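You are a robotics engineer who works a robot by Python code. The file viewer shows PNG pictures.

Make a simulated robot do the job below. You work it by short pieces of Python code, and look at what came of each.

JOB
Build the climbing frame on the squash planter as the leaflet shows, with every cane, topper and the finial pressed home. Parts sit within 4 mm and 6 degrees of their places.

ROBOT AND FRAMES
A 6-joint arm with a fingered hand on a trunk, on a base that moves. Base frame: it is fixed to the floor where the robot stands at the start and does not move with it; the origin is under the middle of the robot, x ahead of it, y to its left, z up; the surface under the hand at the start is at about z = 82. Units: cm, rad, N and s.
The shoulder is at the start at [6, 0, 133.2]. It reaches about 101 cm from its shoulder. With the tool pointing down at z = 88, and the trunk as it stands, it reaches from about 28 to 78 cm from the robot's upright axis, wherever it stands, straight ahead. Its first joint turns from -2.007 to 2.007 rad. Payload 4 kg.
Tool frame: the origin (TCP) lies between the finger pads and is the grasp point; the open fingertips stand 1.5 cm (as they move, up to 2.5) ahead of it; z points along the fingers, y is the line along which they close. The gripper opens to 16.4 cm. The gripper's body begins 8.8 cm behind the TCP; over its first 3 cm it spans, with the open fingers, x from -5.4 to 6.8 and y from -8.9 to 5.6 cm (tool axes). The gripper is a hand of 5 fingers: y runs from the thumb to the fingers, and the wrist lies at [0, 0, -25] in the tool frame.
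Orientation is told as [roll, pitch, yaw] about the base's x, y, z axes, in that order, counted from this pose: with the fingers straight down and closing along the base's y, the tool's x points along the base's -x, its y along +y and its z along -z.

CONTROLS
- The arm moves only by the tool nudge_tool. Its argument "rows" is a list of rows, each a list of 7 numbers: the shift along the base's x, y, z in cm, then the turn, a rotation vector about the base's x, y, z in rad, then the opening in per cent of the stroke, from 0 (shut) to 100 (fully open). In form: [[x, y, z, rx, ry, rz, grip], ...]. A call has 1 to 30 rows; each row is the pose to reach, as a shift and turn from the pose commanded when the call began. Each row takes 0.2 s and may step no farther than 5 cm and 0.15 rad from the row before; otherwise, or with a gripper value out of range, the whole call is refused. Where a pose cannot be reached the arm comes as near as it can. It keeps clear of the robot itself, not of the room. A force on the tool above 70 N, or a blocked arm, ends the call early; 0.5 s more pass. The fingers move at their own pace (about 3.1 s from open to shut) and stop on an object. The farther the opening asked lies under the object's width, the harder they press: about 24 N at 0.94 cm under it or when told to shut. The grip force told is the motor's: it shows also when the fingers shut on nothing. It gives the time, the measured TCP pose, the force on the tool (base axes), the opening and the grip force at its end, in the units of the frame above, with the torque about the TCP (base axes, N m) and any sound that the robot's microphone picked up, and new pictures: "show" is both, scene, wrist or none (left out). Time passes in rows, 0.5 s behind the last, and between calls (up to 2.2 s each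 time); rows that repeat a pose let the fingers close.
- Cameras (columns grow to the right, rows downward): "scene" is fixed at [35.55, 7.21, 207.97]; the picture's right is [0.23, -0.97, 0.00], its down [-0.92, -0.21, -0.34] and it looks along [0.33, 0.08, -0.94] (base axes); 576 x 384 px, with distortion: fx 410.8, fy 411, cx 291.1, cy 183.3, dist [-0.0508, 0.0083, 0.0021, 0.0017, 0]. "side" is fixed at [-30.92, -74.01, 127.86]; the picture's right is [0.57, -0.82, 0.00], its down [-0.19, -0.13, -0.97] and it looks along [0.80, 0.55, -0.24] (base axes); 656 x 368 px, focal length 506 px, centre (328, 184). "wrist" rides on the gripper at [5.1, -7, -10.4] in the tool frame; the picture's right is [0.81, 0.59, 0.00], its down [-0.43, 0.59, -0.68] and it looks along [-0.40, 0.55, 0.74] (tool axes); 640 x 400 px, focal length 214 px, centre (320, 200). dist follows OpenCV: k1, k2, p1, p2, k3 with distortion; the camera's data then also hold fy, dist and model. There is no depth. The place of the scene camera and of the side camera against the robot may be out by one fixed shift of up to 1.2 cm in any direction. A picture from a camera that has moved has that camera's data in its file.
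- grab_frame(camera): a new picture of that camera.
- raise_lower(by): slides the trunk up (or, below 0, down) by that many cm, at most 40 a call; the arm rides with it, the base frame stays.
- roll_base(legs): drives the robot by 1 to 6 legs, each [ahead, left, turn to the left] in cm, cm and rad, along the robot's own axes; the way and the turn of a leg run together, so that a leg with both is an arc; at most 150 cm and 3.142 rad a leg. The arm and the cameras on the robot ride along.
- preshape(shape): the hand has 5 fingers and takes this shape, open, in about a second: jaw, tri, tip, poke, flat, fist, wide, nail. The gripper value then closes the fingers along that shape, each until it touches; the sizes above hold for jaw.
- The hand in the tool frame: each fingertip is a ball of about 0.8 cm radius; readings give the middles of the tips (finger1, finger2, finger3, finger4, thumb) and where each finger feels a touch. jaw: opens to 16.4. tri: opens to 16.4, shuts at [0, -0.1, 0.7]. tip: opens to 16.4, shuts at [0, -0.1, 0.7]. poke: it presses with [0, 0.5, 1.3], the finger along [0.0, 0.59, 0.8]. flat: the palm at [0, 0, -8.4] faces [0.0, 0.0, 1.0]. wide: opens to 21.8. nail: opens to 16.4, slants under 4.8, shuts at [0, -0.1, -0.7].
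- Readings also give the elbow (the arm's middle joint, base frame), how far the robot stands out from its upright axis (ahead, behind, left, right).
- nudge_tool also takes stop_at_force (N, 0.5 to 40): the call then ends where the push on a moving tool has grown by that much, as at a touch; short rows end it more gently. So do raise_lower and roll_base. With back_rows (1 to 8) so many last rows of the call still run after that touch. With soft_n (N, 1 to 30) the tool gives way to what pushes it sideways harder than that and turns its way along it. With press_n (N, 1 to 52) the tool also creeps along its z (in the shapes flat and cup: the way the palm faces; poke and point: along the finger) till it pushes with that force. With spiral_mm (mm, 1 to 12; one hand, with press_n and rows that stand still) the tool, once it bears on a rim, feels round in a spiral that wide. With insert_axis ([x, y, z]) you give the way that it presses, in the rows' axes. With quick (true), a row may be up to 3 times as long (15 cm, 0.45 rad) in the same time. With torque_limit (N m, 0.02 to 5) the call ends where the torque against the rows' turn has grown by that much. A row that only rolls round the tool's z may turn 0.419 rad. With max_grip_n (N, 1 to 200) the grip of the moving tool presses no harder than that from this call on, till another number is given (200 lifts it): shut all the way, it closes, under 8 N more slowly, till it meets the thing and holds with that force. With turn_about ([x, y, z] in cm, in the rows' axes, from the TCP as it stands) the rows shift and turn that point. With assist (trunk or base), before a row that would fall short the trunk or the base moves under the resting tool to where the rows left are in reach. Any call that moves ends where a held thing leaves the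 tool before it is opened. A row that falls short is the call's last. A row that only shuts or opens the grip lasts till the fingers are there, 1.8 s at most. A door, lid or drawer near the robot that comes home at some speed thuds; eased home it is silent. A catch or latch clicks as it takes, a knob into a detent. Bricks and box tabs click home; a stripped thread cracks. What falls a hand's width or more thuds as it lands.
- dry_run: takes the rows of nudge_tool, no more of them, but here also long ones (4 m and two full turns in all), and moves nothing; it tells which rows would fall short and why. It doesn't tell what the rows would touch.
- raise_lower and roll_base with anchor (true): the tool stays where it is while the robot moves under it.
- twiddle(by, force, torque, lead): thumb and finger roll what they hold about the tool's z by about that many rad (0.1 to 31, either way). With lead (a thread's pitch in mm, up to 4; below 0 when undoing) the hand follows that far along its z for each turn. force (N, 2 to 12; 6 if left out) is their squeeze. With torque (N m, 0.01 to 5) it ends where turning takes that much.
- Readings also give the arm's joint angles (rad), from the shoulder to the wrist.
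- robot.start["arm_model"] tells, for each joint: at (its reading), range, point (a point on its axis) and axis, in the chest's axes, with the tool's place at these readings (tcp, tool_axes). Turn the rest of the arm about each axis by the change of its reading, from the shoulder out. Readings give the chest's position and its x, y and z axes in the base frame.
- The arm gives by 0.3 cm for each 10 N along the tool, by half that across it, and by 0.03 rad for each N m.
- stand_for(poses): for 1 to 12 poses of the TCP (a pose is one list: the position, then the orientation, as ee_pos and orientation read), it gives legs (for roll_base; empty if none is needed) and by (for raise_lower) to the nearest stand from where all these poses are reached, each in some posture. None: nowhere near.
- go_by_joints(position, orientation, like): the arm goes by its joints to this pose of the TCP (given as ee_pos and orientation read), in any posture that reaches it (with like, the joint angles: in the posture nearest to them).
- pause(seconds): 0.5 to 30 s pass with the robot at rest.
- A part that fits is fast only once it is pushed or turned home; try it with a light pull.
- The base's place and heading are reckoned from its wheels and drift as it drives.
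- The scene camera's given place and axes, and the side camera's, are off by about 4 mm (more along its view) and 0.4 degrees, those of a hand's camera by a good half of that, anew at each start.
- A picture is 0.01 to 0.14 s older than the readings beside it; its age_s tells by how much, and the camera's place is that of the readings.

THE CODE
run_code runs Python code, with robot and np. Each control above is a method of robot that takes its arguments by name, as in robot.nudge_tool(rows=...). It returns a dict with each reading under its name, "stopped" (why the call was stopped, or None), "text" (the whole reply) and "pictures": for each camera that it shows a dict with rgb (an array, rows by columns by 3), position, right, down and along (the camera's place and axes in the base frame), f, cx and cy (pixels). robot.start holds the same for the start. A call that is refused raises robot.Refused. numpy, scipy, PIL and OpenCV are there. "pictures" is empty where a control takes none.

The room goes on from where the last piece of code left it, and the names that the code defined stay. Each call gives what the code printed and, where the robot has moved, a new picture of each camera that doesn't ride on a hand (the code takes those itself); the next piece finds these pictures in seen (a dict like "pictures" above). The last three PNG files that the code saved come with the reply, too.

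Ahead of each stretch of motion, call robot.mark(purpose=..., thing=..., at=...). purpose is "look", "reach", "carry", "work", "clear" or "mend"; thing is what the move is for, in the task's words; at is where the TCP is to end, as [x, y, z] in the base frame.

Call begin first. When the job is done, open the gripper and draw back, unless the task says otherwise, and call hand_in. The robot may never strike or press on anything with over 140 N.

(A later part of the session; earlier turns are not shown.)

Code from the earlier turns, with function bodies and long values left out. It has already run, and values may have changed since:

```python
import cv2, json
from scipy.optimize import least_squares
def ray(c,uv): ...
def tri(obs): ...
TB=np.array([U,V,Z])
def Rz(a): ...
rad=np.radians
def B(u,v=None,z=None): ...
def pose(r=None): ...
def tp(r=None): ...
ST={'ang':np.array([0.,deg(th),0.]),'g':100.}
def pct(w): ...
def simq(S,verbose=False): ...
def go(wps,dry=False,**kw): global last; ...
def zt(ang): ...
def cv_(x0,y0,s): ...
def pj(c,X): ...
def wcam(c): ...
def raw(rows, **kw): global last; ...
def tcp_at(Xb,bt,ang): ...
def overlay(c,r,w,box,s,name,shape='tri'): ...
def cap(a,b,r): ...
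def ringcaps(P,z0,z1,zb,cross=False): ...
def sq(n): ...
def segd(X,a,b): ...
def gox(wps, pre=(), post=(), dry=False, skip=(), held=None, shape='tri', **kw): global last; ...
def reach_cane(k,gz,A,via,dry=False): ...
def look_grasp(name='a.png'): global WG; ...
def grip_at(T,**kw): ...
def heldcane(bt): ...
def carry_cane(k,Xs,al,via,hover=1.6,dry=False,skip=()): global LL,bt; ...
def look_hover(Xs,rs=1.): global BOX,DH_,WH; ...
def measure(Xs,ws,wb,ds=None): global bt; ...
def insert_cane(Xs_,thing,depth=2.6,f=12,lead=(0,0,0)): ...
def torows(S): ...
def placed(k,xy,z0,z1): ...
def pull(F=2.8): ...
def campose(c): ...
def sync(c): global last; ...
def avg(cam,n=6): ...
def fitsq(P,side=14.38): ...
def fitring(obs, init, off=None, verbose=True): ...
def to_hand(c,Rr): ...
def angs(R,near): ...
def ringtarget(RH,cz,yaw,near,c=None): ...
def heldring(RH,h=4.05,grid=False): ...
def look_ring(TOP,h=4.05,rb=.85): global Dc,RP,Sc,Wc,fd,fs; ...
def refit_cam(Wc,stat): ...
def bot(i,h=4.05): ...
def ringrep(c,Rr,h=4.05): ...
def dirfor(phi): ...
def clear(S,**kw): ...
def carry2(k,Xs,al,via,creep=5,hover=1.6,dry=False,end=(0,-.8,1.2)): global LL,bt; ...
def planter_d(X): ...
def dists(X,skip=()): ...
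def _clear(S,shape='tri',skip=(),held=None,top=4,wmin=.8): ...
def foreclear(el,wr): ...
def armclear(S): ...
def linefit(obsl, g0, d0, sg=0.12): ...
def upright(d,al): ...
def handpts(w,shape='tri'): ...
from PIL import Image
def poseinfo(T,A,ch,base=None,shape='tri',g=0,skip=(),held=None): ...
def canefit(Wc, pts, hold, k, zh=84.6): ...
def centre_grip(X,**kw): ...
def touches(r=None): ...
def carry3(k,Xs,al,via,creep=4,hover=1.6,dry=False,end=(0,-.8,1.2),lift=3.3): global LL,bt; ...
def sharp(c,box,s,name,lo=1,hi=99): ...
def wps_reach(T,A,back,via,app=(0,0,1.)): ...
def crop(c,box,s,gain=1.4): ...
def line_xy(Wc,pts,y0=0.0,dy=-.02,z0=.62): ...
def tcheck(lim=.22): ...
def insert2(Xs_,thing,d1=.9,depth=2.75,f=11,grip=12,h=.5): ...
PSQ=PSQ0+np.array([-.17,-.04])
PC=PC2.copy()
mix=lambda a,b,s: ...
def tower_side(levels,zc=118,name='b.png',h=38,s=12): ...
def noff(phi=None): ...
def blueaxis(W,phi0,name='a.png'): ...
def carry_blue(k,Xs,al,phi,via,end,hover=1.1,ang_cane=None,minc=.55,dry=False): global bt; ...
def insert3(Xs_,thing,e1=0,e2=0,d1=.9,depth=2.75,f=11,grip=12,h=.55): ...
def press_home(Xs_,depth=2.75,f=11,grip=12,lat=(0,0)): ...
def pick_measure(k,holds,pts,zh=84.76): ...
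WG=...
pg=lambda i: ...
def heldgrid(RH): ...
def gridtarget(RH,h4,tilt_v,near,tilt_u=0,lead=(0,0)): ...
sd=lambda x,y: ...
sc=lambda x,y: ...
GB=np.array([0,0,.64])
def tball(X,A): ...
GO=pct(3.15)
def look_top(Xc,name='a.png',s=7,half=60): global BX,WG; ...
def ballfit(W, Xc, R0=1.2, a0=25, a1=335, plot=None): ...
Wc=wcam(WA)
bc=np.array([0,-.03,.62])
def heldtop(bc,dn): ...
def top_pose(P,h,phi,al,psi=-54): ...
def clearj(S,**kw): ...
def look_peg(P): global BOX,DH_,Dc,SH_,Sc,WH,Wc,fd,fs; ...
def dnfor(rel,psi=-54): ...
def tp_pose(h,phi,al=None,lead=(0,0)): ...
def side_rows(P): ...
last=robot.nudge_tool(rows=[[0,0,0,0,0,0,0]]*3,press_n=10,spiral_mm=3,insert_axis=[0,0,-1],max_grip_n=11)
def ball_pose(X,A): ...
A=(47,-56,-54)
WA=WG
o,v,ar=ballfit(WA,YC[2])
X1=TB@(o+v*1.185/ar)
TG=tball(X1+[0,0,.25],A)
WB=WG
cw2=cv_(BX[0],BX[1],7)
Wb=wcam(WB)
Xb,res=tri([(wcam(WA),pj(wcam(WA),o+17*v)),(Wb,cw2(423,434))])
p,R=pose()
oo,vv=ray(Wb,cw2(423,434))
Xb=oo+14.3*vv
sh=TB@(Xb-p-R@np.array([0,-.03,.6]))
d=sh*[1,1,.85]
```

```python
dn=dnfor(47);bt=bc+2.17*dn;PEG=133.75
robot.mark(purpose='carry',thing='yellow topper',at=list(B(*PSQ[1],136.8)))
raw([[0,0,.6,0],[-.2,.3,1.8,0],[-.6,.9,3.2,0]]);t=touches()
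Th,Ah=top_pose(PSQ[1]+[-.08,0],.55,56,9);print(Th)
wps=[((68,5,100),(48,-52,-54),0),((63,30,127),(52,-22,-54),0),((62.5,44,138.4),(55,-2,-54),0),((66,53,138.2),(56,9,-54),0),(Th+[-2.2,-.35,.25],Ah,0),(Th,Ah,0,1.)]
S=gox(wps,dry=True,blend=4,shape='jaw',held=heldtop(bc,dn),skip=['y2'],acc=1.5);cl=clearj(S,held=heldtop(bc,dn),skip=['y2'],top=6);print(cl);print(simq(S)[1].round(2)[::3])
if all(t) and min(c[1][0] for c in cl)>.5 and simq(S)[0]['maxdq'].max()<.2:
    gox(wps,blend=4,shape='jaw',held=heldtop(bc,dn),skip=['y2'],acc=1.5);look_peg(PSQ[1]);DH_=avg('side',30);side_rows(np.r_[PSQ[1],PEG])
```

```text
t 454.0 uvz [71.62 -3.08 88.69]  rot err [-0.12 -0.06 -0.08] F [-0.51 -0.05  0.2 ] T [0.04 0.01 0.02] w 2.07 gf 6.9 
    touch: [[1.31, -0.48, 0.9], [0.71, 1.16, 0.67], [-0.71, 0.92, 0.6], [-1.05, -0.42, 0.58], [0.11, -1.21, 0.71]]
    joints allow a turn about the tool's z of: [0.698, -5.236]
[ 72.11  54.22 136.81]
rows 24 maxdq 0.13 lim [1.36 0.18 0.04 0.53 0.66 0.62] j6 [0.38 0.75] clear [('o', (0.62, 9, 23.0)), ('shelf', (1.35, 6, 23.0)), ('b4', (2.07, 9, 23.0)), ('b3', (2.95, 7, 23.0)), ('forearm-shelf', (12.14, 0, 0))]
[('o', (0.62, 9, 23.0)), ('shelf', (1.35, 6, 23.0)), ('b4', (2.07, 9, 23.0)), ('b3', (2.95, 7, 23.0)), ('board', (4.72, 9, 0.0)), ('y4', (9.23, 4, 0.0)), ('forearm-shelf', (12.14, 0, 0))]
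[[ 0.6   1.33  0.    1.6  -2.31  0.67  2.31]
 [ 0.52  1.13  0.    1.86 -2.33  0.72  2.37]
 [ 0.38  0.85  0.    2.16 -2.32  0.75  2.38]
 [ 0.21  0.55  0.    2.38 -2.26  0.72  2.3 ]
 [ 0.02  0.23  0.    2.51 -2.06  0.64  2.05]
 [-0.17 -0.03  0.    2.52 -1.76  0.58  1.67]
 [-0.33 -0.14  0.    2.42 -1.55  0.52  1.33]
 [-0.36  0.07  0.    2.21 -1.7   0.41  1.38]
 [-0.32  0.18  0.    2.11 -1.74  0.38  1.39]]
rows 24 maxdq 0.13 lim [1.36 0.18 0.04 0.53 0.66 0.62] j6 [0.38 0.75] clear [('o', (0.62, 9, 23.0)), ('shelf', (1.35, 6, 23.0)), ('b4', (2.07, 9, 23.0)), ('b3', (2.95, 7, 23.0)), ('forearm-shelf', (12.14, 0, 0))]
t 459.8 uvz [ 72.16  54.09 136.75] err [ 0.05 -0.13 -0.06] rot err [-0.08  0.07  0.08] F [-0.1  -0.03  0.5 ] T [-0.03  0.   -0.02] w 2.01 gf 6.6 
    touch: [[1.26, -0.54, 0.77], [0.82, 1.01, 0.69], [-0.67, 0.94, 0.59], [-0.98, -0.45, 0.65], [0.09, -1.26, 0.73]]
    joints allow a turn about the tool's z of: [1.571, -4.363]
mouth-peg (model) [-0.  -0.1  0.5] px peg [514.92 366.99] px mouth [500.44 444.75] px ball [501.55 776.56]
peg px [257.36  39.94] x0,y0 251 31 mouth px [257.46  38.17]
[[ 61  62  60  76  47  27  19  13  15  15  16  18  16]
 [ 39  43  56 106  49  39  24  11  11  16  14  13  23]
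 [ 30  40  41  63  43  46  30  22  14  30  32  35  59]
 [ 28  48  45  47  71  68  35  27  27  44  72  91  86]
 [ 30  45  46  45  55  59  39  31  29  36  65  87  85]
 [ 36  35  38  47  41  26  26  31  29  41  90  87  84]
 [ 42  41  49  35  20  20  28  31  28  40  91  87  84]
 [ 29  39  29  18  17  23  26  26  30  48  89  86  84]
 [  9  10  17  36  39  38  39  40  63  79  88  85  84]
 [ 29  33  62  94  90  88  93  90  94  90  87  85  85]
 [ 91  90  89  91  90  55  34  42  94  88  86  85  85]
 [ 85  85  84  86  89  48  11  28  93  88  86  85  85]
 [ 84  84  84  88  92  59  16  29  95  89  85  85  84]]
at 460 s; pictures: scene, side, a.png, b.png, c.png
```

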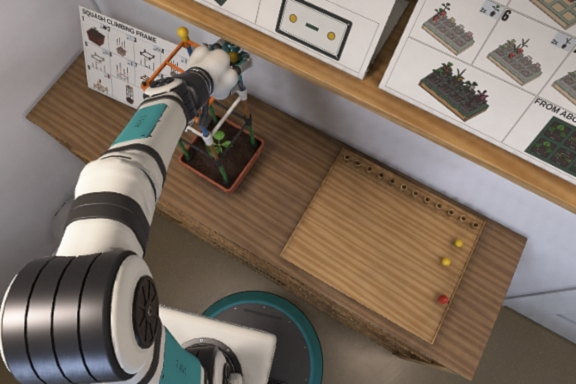

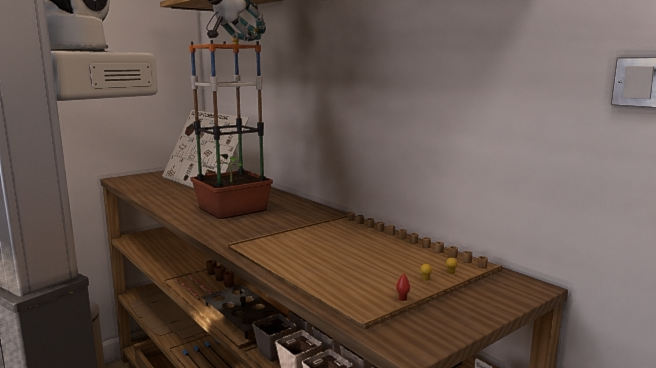

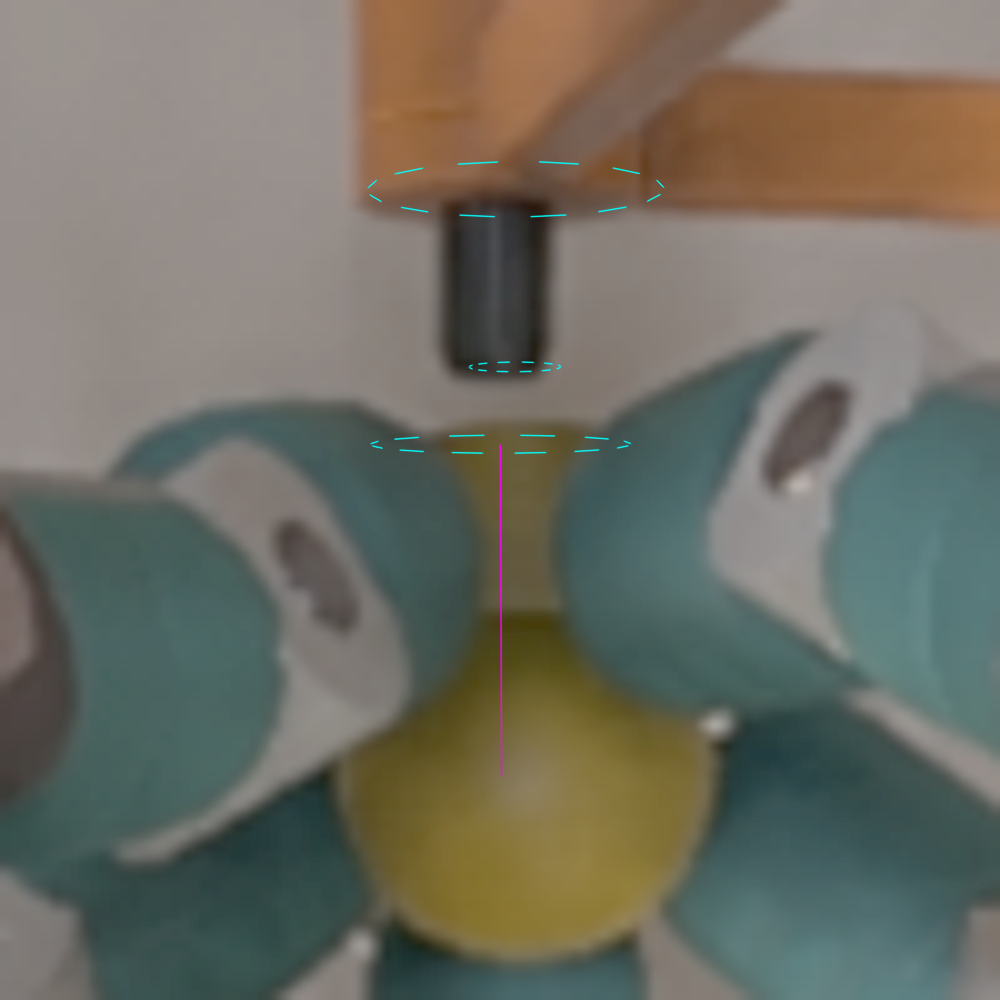

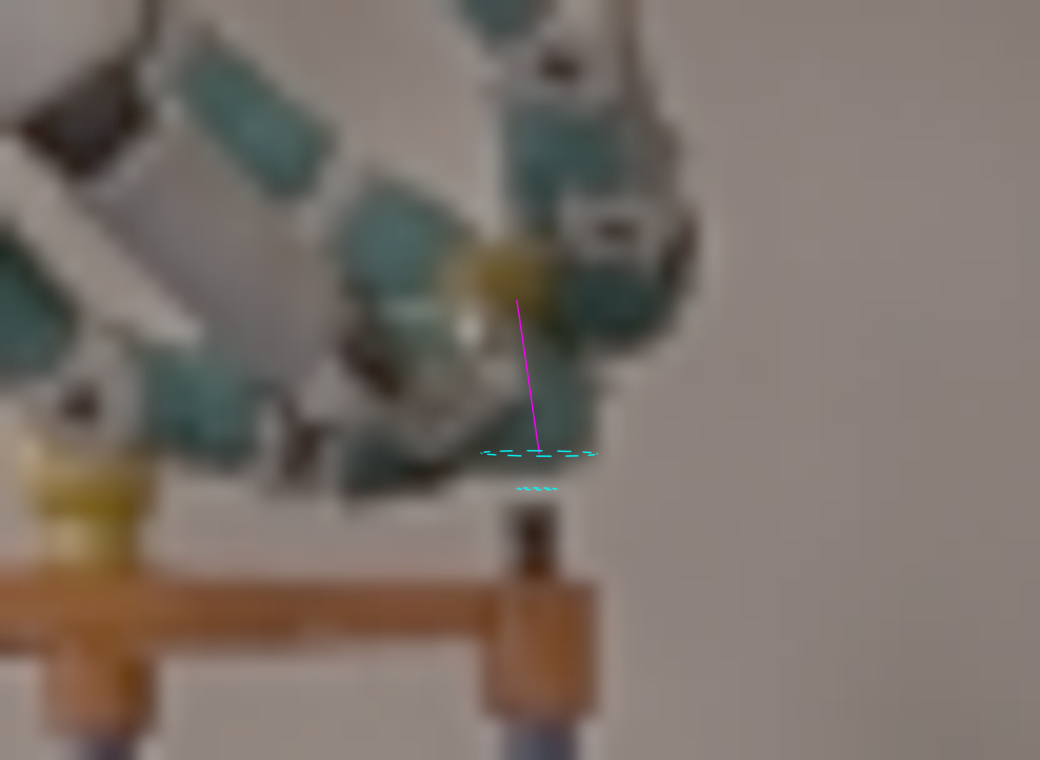

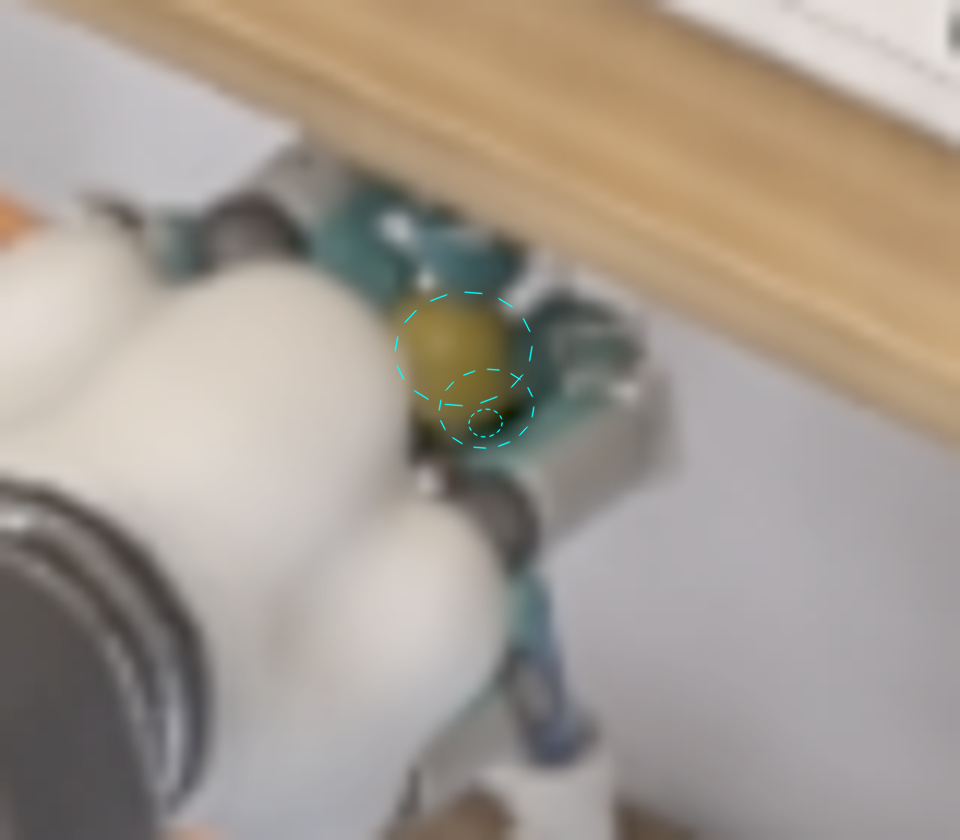

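```python
c1=pj(Wc,B(*PC,PEG));c2=pj(Wc,B(*PSQ[0],PEG));print(c1,c2)
def multi(W,Wc,pts,half=24,s=12,name='a.png',gain=1.5):
    ims=[];B_=[]
    for X in pts:
        c=pj(Wc,X).round().astype(int);bx=(c[0]-half,c[1]-half,c[0]+half,c[1]+half);B_.append(bx)
        im=crop(W,bx,s,gain).copy();q=((pj(Wc,X)-bx[:2]+.5)*s).round().astype(int);cv2.drawMarker(im,tuple(map(int,q)),(0,255,255),cv2.MARKER_CROSS,14,1);ims.append(im);print('pred',q+[len(ims)*2*half*s-2*half*s,0])
    Image.fromarray(np.hstack(ims)).save(name);n=2*half*s
    return lambda x,y:cv_(B_[int(x//n)][0],B_[int(x//n)][1],s)(x%n,y)
mp=multi(WH,Wc,[B(*PSQ[1],PEG),B(*PC,PEG),B(*PSQ[0],134.85)])
```

```text
[544.65 129.17] [503.4  147.98]
pred [294 296]
pred [866 296]
pred [1441  296]
at 460 s; pictures: a.png
```

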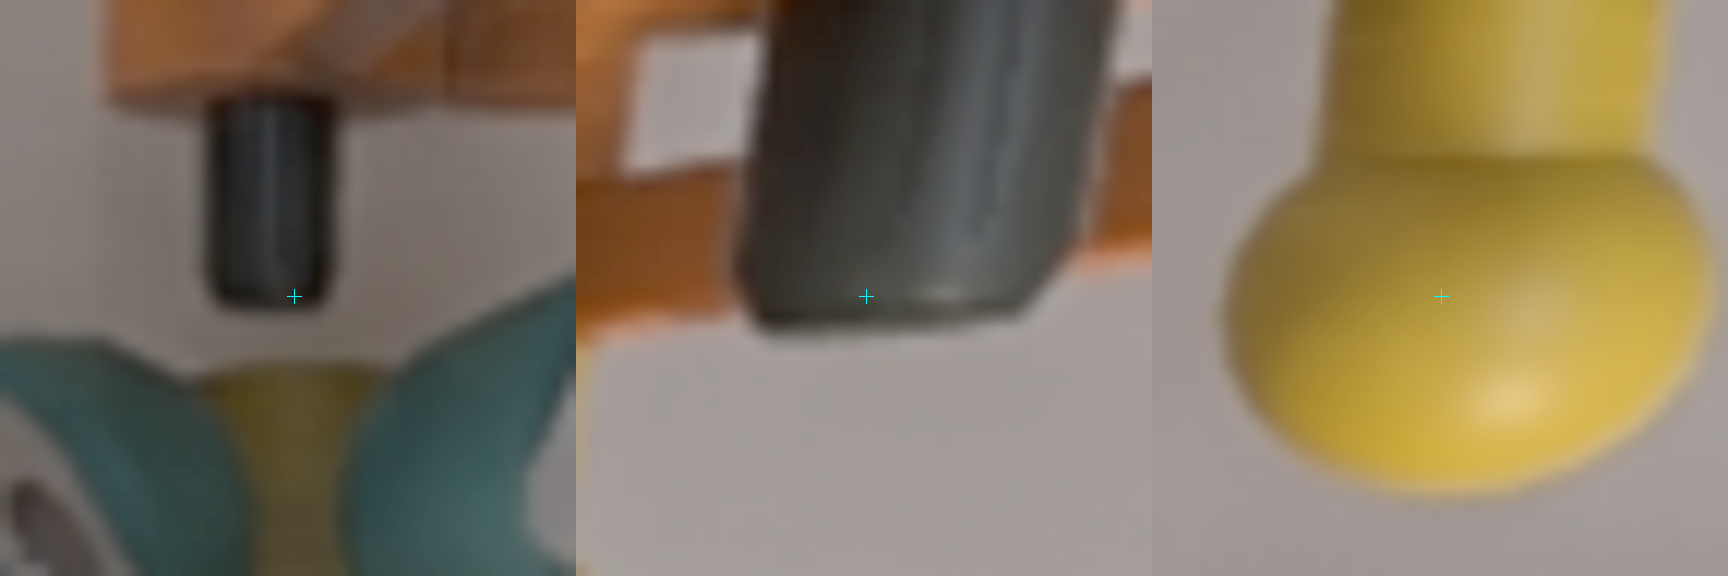

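```python
def gridfit(Wc,obs):
    def Pn(x,X): 
        q=(np.array(X[:2])-PC)@Rz(x[3])[:2,:2].T+PC+x[:2];return B(*q,X[2]+x[2])
    s=least_squares(lambda x:np.r_[np.concatenate([(pj(Wc,Pn(x,X))-uv)/sg for X,uv,sg in obs]),x[3]/rad(.25)],np.zeros(4));print('grid',s.x.round(3),'res',s.fun.round(1))
    return lambda X:TB@Pn(s.x,X)
gf=gridfit(Wc,[([*PSQ[1],PEG],mp(271,305),.25),([*PC,PEG],mp(892,312),.5),([*PSQ[0],134.85],mp(1464,297),.6)])
Pg=gf([*PSQ[1],PEG]);print('peg',Pg)
def inhand(ball_px,edge_x,rel=47,zrow=.09):
    # ball centre: on its ray, nearest to the tool's axis plane ; mouth: sideways from the rim's apex
    global bc,bt,dn
    cw=cv_(BOX[0],BOX[1],10);p,R=pose();o,v=ray(Wc,cw(*ball_px));o=R.T@(o-p);v=R.T@v
    e=np.array([np.cos(rad(-54)),np.sin(rad(-54)),0]);s=(.03-o@e)/(v@e);bc=o+s*v
    dn=dnfor(rel);bt=bc+2.17*dn;l=np.cross([0,0,1],e)
    f=lambda t:pj(Wc,p+R@(bt+t[0]*l))[0]-cw(edge_x,0)[0];t=least_squares(f,[0]).x[0];bt=bt+t*l;dn=(bt-bc)/2.17
    print('bc',bc,'side lean',t.round(2),'mouth-peg',TB@(p+R@bt)-Pg)
inhand((527,772),521)
```

```text
grid [-0.21 -0.18  0.07  0.  ] res [ 0.2  0.4  0.2 -1.  -1.1  1.3  1. ]
peg [ 72.85  54.18 133.82]
bc [0.14 0.06 0.66] side lean -0.03 mouth-peg [0.18 0.2  0.4 ]
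at 460 s; pictures: none, as the robot has not moved
```

```python
T1,A1=tp_pose(.2,52.5,lead=(0,0));print(clearj(np.array([np.r_[T1,A1,0]]),skip=['y2']))
robot.mark(purpose='work',thing='yellow topper',at=list(B(tp_pose(-1.1,48)[0])))
go([(T1,A1,0,.3)],stop_at_force=3);PEG=Pg[2];look_peg(Pg)
mp=multi(WH,Wc,[B(*Pg),B(*gf([*PC,133.75])),B(*gf([*PSQ[0],134.85]))],name='c.png')
```

```text
[('shelf', (0.98, 6, 0.0)), ('o', (1.13, 1, 0.0)), ('b4', (2.36, 1, 0.0)), ('b3', (3.66, 7, 0.0))]
t 461.5 uvz [ 72.04  53.96 136.63] err [-0.12  0.    0.02] rot err [ 0.09 -0.09 -0.07] F [-0.1  -0.03  0.2 ] T [0.02 0.03 0.  ] w 1.97 gf 6.9 
    touch: [[1.31, -0.41, 0.8], [0.7, 1.0, 0.67], [-0.7, 0.9, 0.68], [-1.0, -0.43, 0.61], [0.1, -1.22, 0.7]]
    joints allow a turn about the tool's z of: [1.92, -4.189]
mouth-peg (model) [-0.1   0.03  0.26] px peg [503.76 382.53] px mouth [511.  420.8] px ball [517. 752.]
pred [293 291]
pred [873 300]
pred [1443  295]
at 462 s; pictures: scene, side, a.png, b.png, c.png
```

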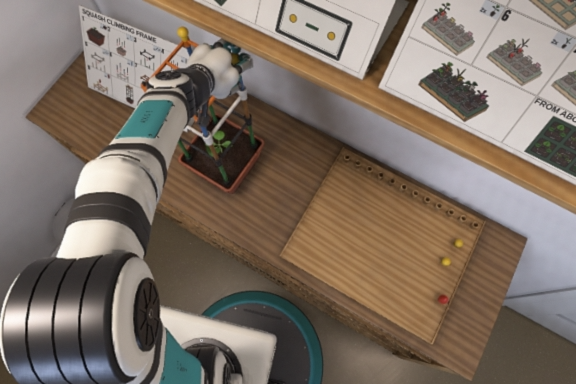

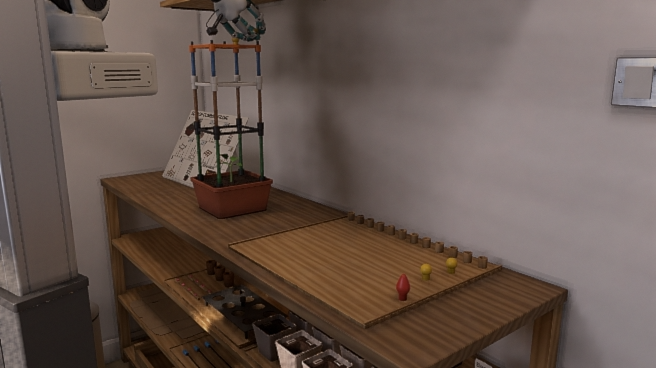

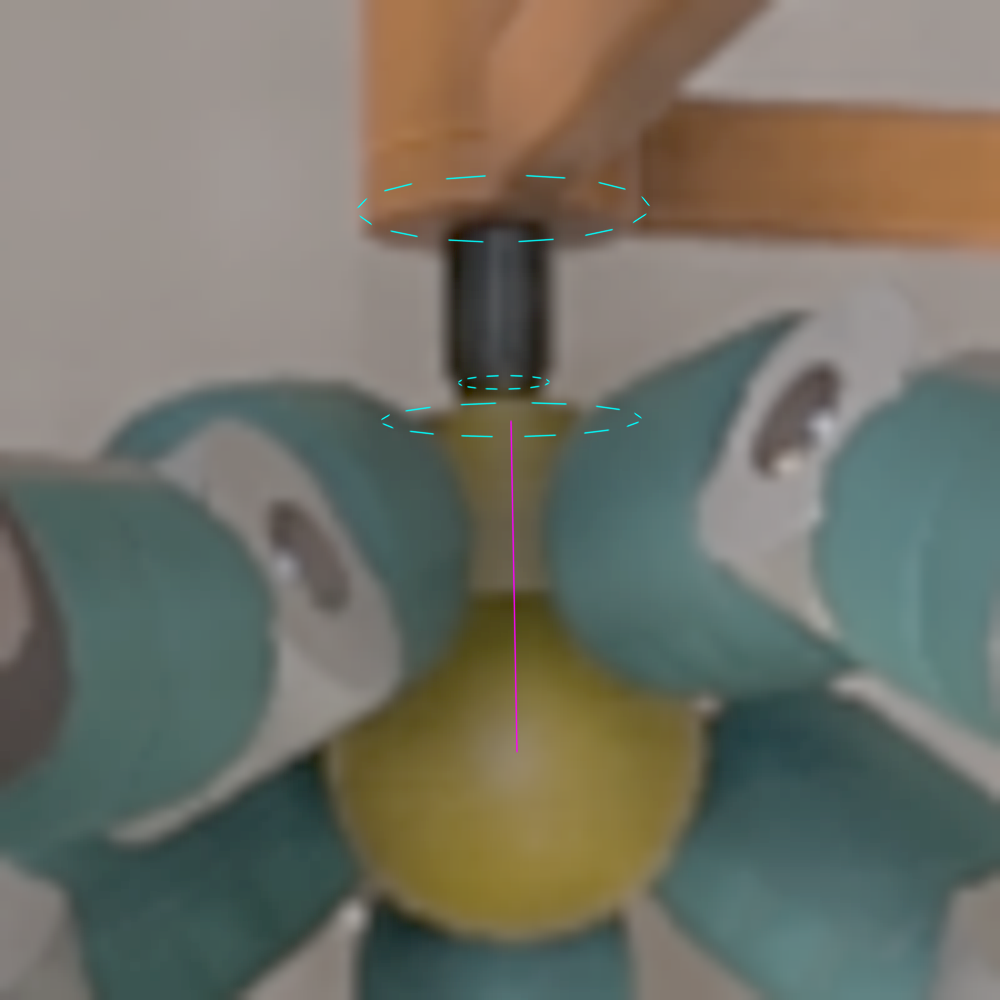

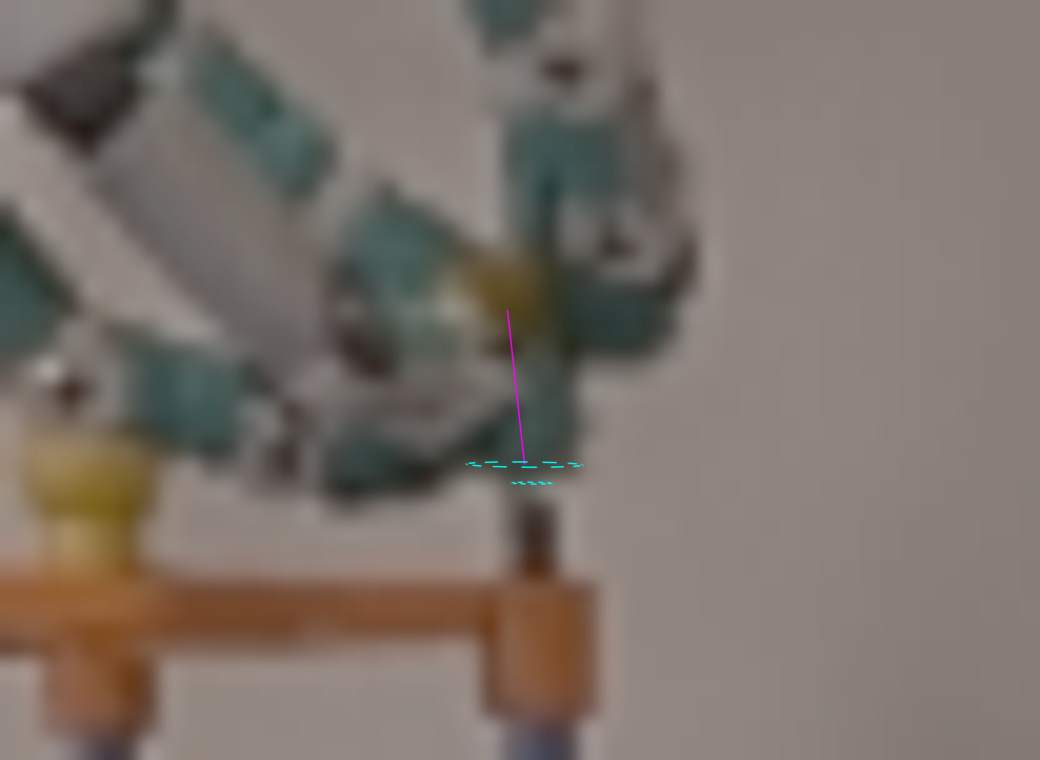

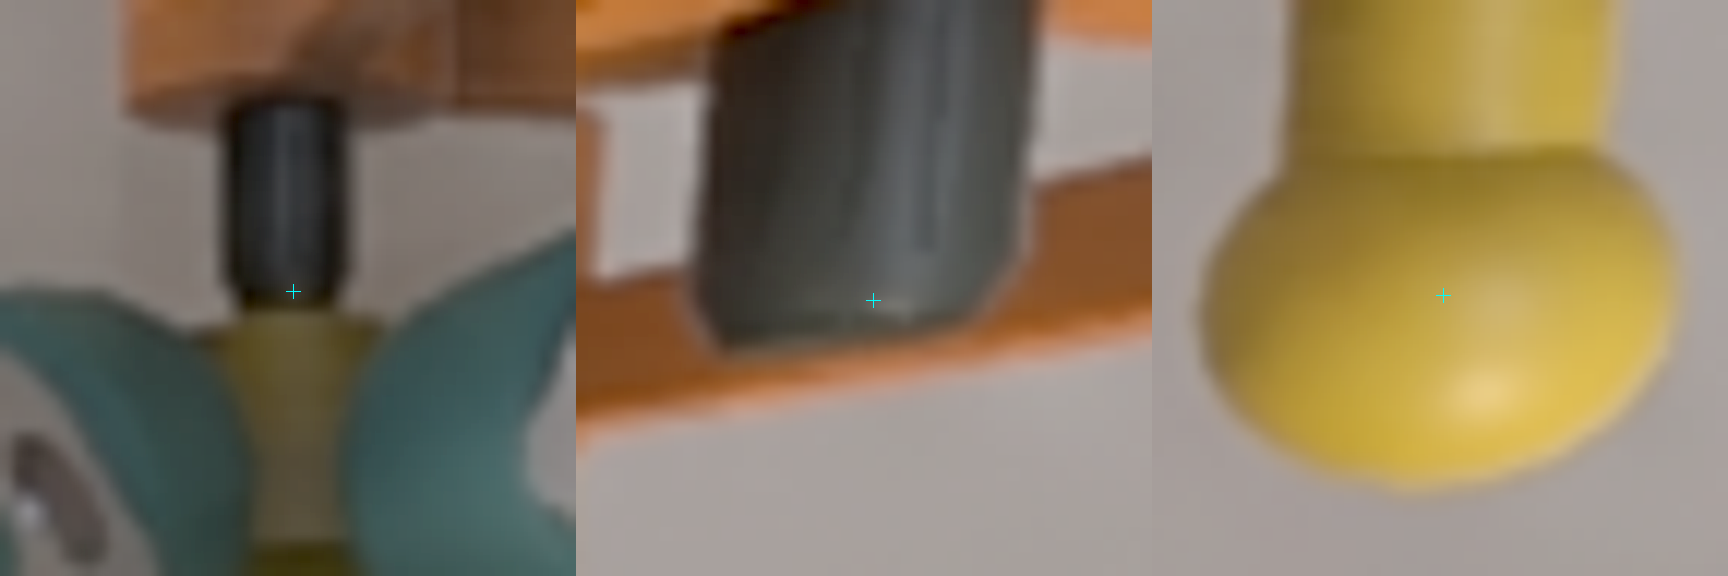

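```python
import inspect
print(ST, Pg, PEG, bc, dn, bt, GO)
print(tp())
```

```text
{'ang': array([ 52.5,   9. , -54. ]), 'g': np.float64(0.0)} [ 72.85  54.18 133.82] 133.82104435454923 [0.14 0.06 0.66] [ 0.42 -0.6   0.68] [ 1.05 -1.24  2.14] 19.183922046285016
[ 72.06  53.97 136.66]
at 462 s; pictures: none, as the robot has not moved
```

```python
look_peg(Pg)
```

```text
mouth-peg (model) [-0.09  0.04  0.28] px peg [502.46 379.61] px mouth [511.  420.8] px ball [517. 752.]
at 462 s; pictures: a.png, b.png, c.png
```

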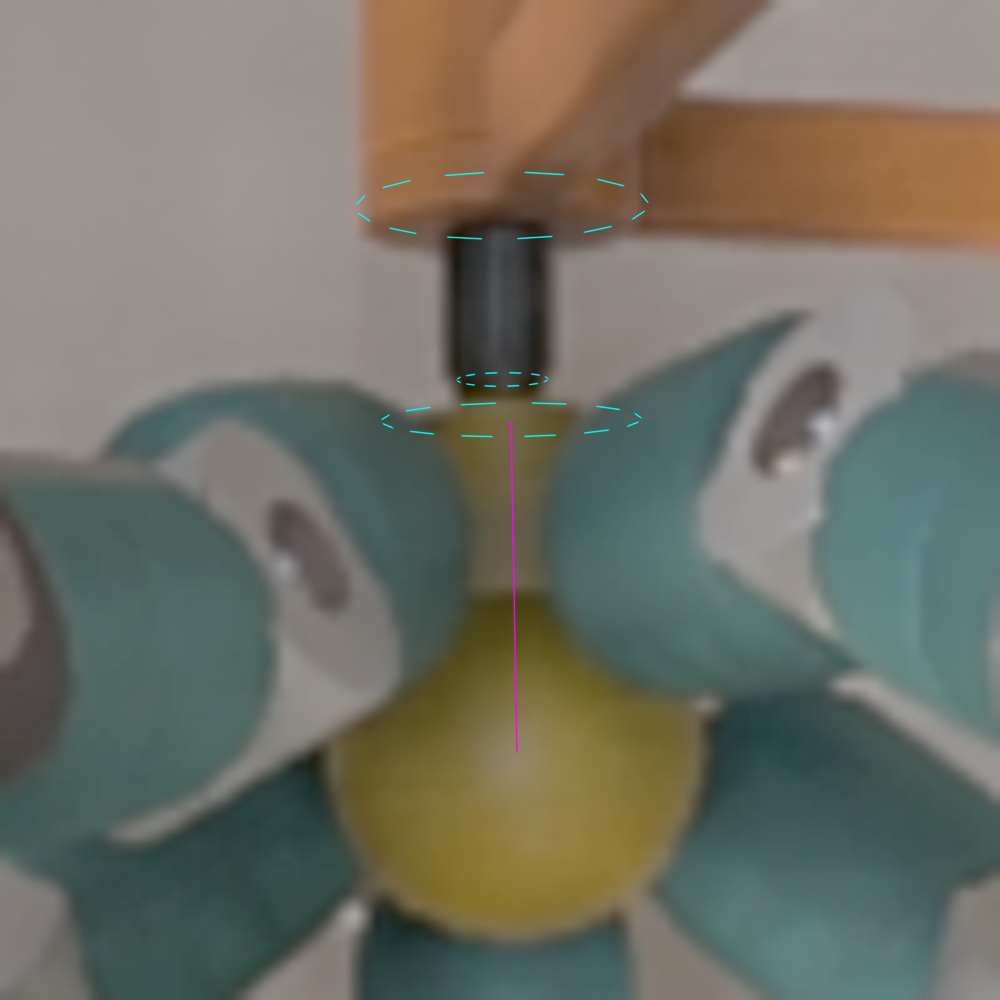

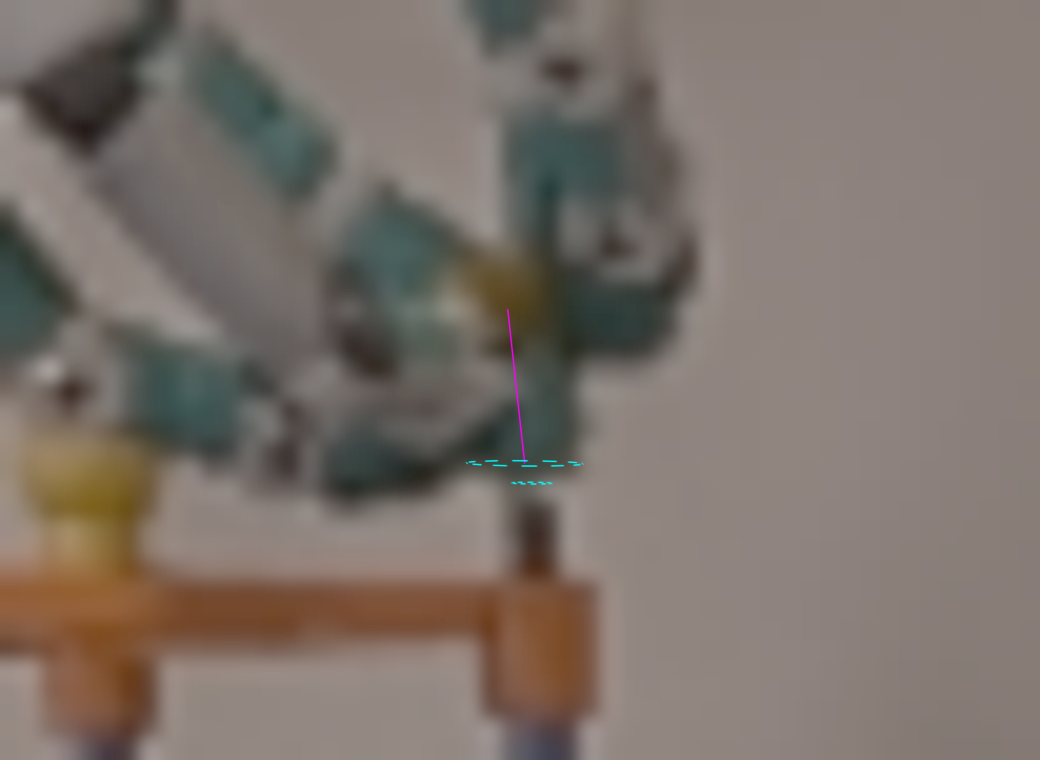

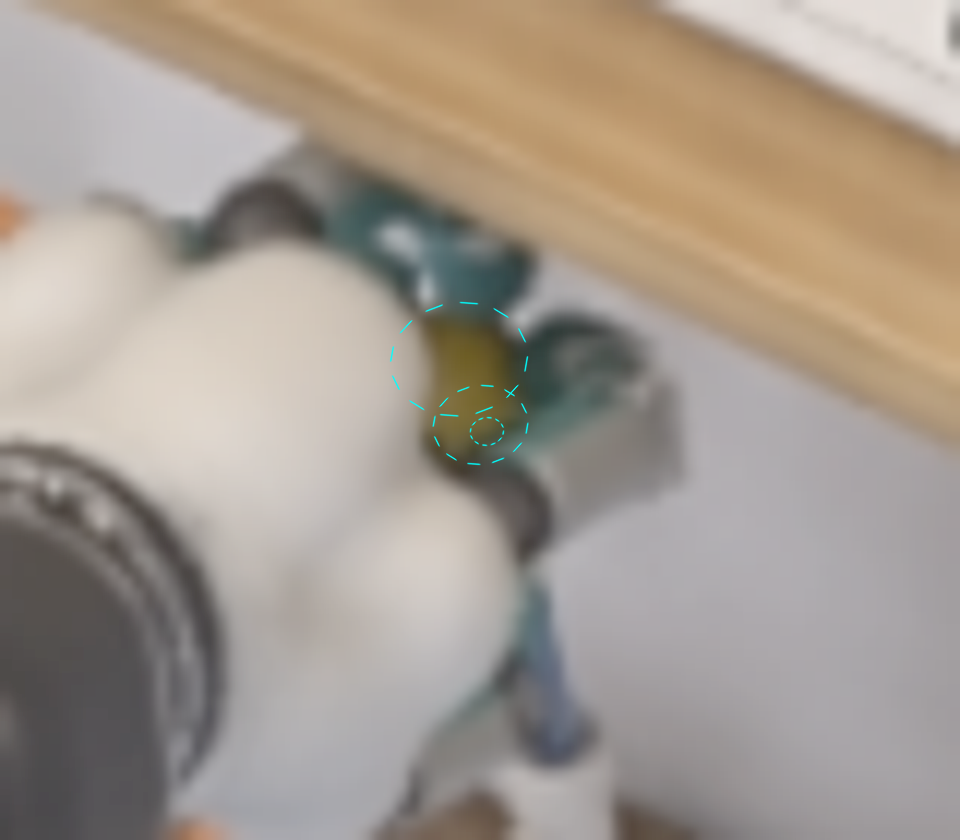

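```python
Pg=Pg+[.07,-.03,.05]
T1,A1=tp_pose(.12,52.5);T2,A2=tp_pose(-.15,52);T3,A3=tp_pose(-.4,50.5)
print(T1,T2,T3)
robot.mark(purpose='carry',thing='yellow topper',at=B(T3).tolist())
r=go([(T1,A1,None),(T2,A2,None),(T3,A3,None)],vmax=1.0,blend=.05,stop_at_force=4)
print(r['text'][:600])
look_peg(Pg)
```

```text
[ 72.23  53.92 136.58] [ 72.25  53.92 136.31] [ 72.32  53.93 136.08]
t 462.3 uvz [ 72.29  53.95 135.95] err [-0.03  0.01 -0.13] rot err [-0.09  0.24  0.06] F [-0.06  0.19 -0.4 ] T [-0.03 -0.03 -0.01] w 2.07 gf 7.1 
    touch: [[1.32, -0.51, 0.89], [0.64, 0.95, 0.75], [-0.74, 0.9, 0.58], [-1.01, -0.47, 0.63], [0.18, -1.17, 0.73]]
    joints allow a turn about the tool's z of: [1.92, -4.014]
t: 462.3
ee_pos: [84.78, 30.81, 135.95]
orientation: [0.771, -0.471, -1.27]
contact_force: [0.0, 0.2, -0.4]
ft_torque: [-0.04, -0.02, -0.01]
grip_width: 2.07
gripper_force: 7.1
shape: jaw
fingertips: [[1.78, -0.64, 0.57], [0.97, 1.55, 0.58], [-0.99, 1.29, 0.57], [-1.62, -0.62, 0.58], [0.01, -1.81, 0.71]]
touch: [[1.32, -0.51, 0.89], [0.64, 0.95, 0.75], [-0.74, 0.9, 0.58], [-1.01, -0.47, 0.63], [0.18, -1.17, 0.73]]
joint angles: [-0.293, 0.185, 0.0, 2.051, -1.354, 0.332, 0.998]
elbow: [33.0, 23.32, 173.82]
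joints allow a turn about the tool's z of: [1.92, -4.014]
trunk travel left (down, up): [
mouth-peg (model) [-0.01  0.09 -0.54] px peg [497.14 443.53] px mouth [511.  360.8] px ball [517. 692.]
at 462 s; pictures: scene, side, a.png, b.png, c.png
```

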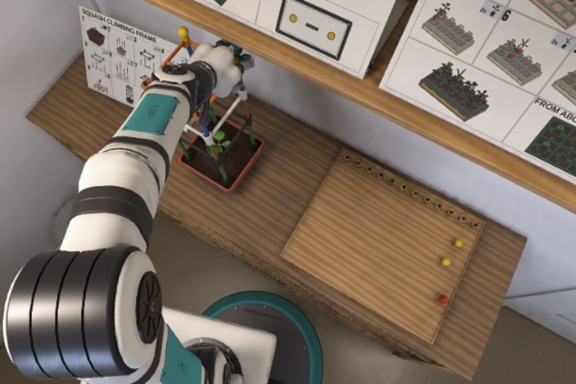

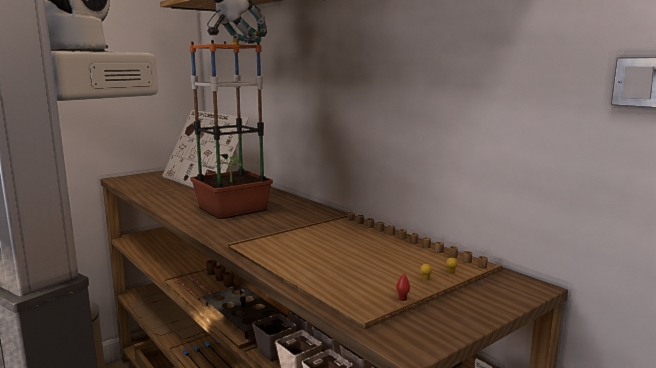

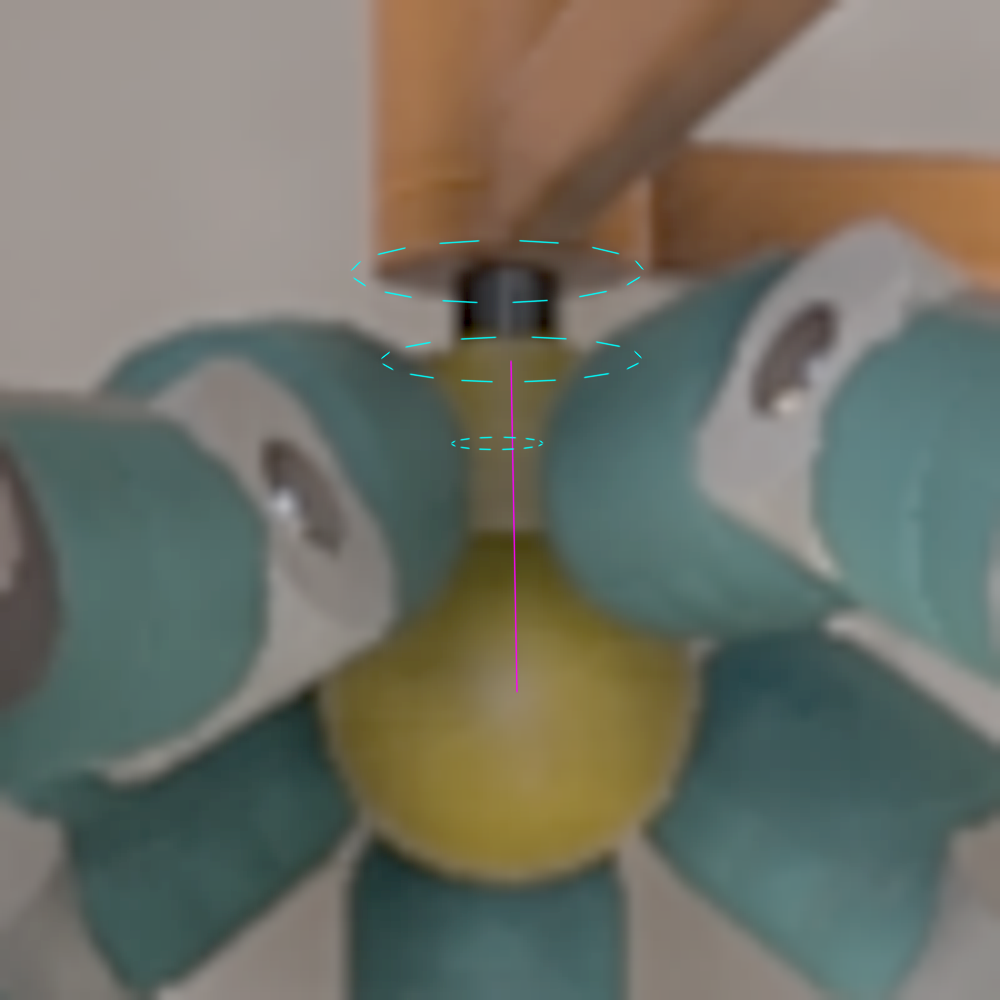

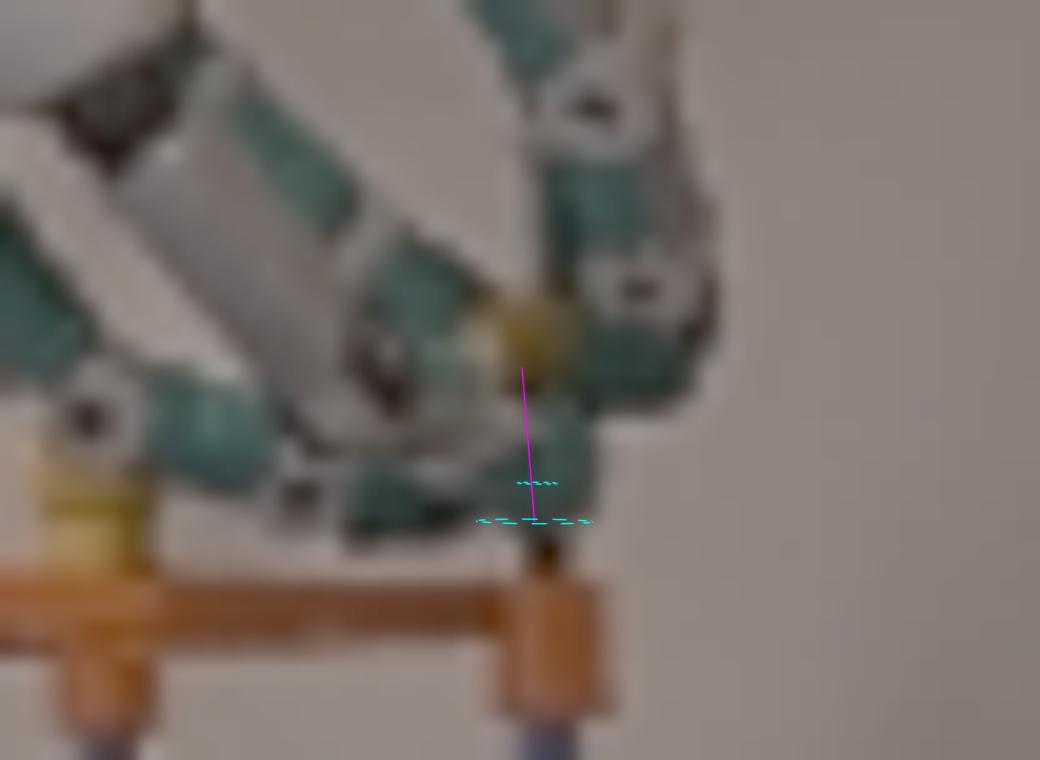

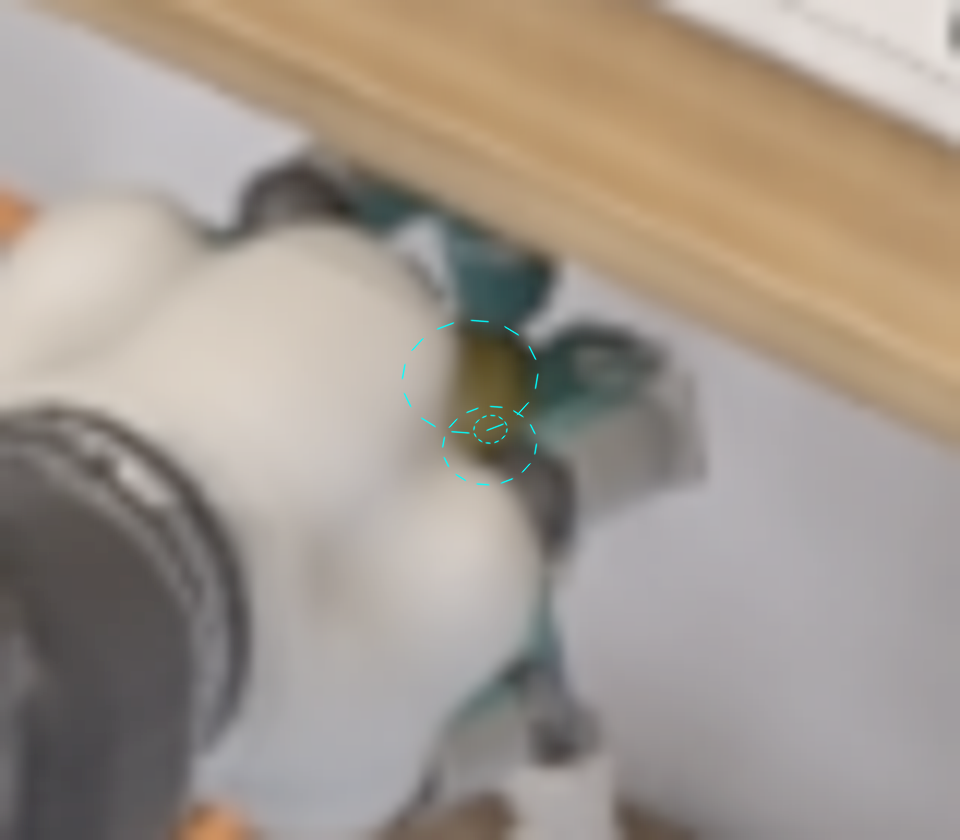

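```python
p,R=pose();m=TB@(p+R@bt);Pg[:2]=m[:2]
T1,A1=tp_pose(-.9,49);T2,A2=tp_pose(-1.45,48.5)
robot.mark(purpose='work',thing='yellow topper',at=B(T2).tolist())
r=go([(T1,A1,None),(T2,A2,None)],vmax=0.8,blend=.05,stop_at_force=11)
print([l for l in r['text'].split('\n') if 'heard' in l or 'stop' in l])
look_peg(Pg)
```

```text
t 463.1 uvz [ 72.32  53.87 135.3 ] err [-0.09 -0.17  0.25] rot err [-0.06 -0.41  0.04] F [0.25 0.91 3.8 ] T [0.03 0.01 0.01] w 1.97 gf 6.7 
    touch: [[1.3, -0.63, 1.15], [0.65, 1.06, 0.69], [-0.84, 1.03, 0.69], [-1.08, -0.24, 0.62], [0.13, -1.03, 0.64]]
    joints allow a turn about the tool's z of: [2.094, -3.84]
    heard: snap
['heard: snap']
mouth-peg (model) [ 0.03 -0.12 -1.14] px peg [510.25 495.3 ] px mouth [491.  320.8] px ball [497. 652.]
at 463 s; pictures: scene, side, a.png, b.png, c.png
```

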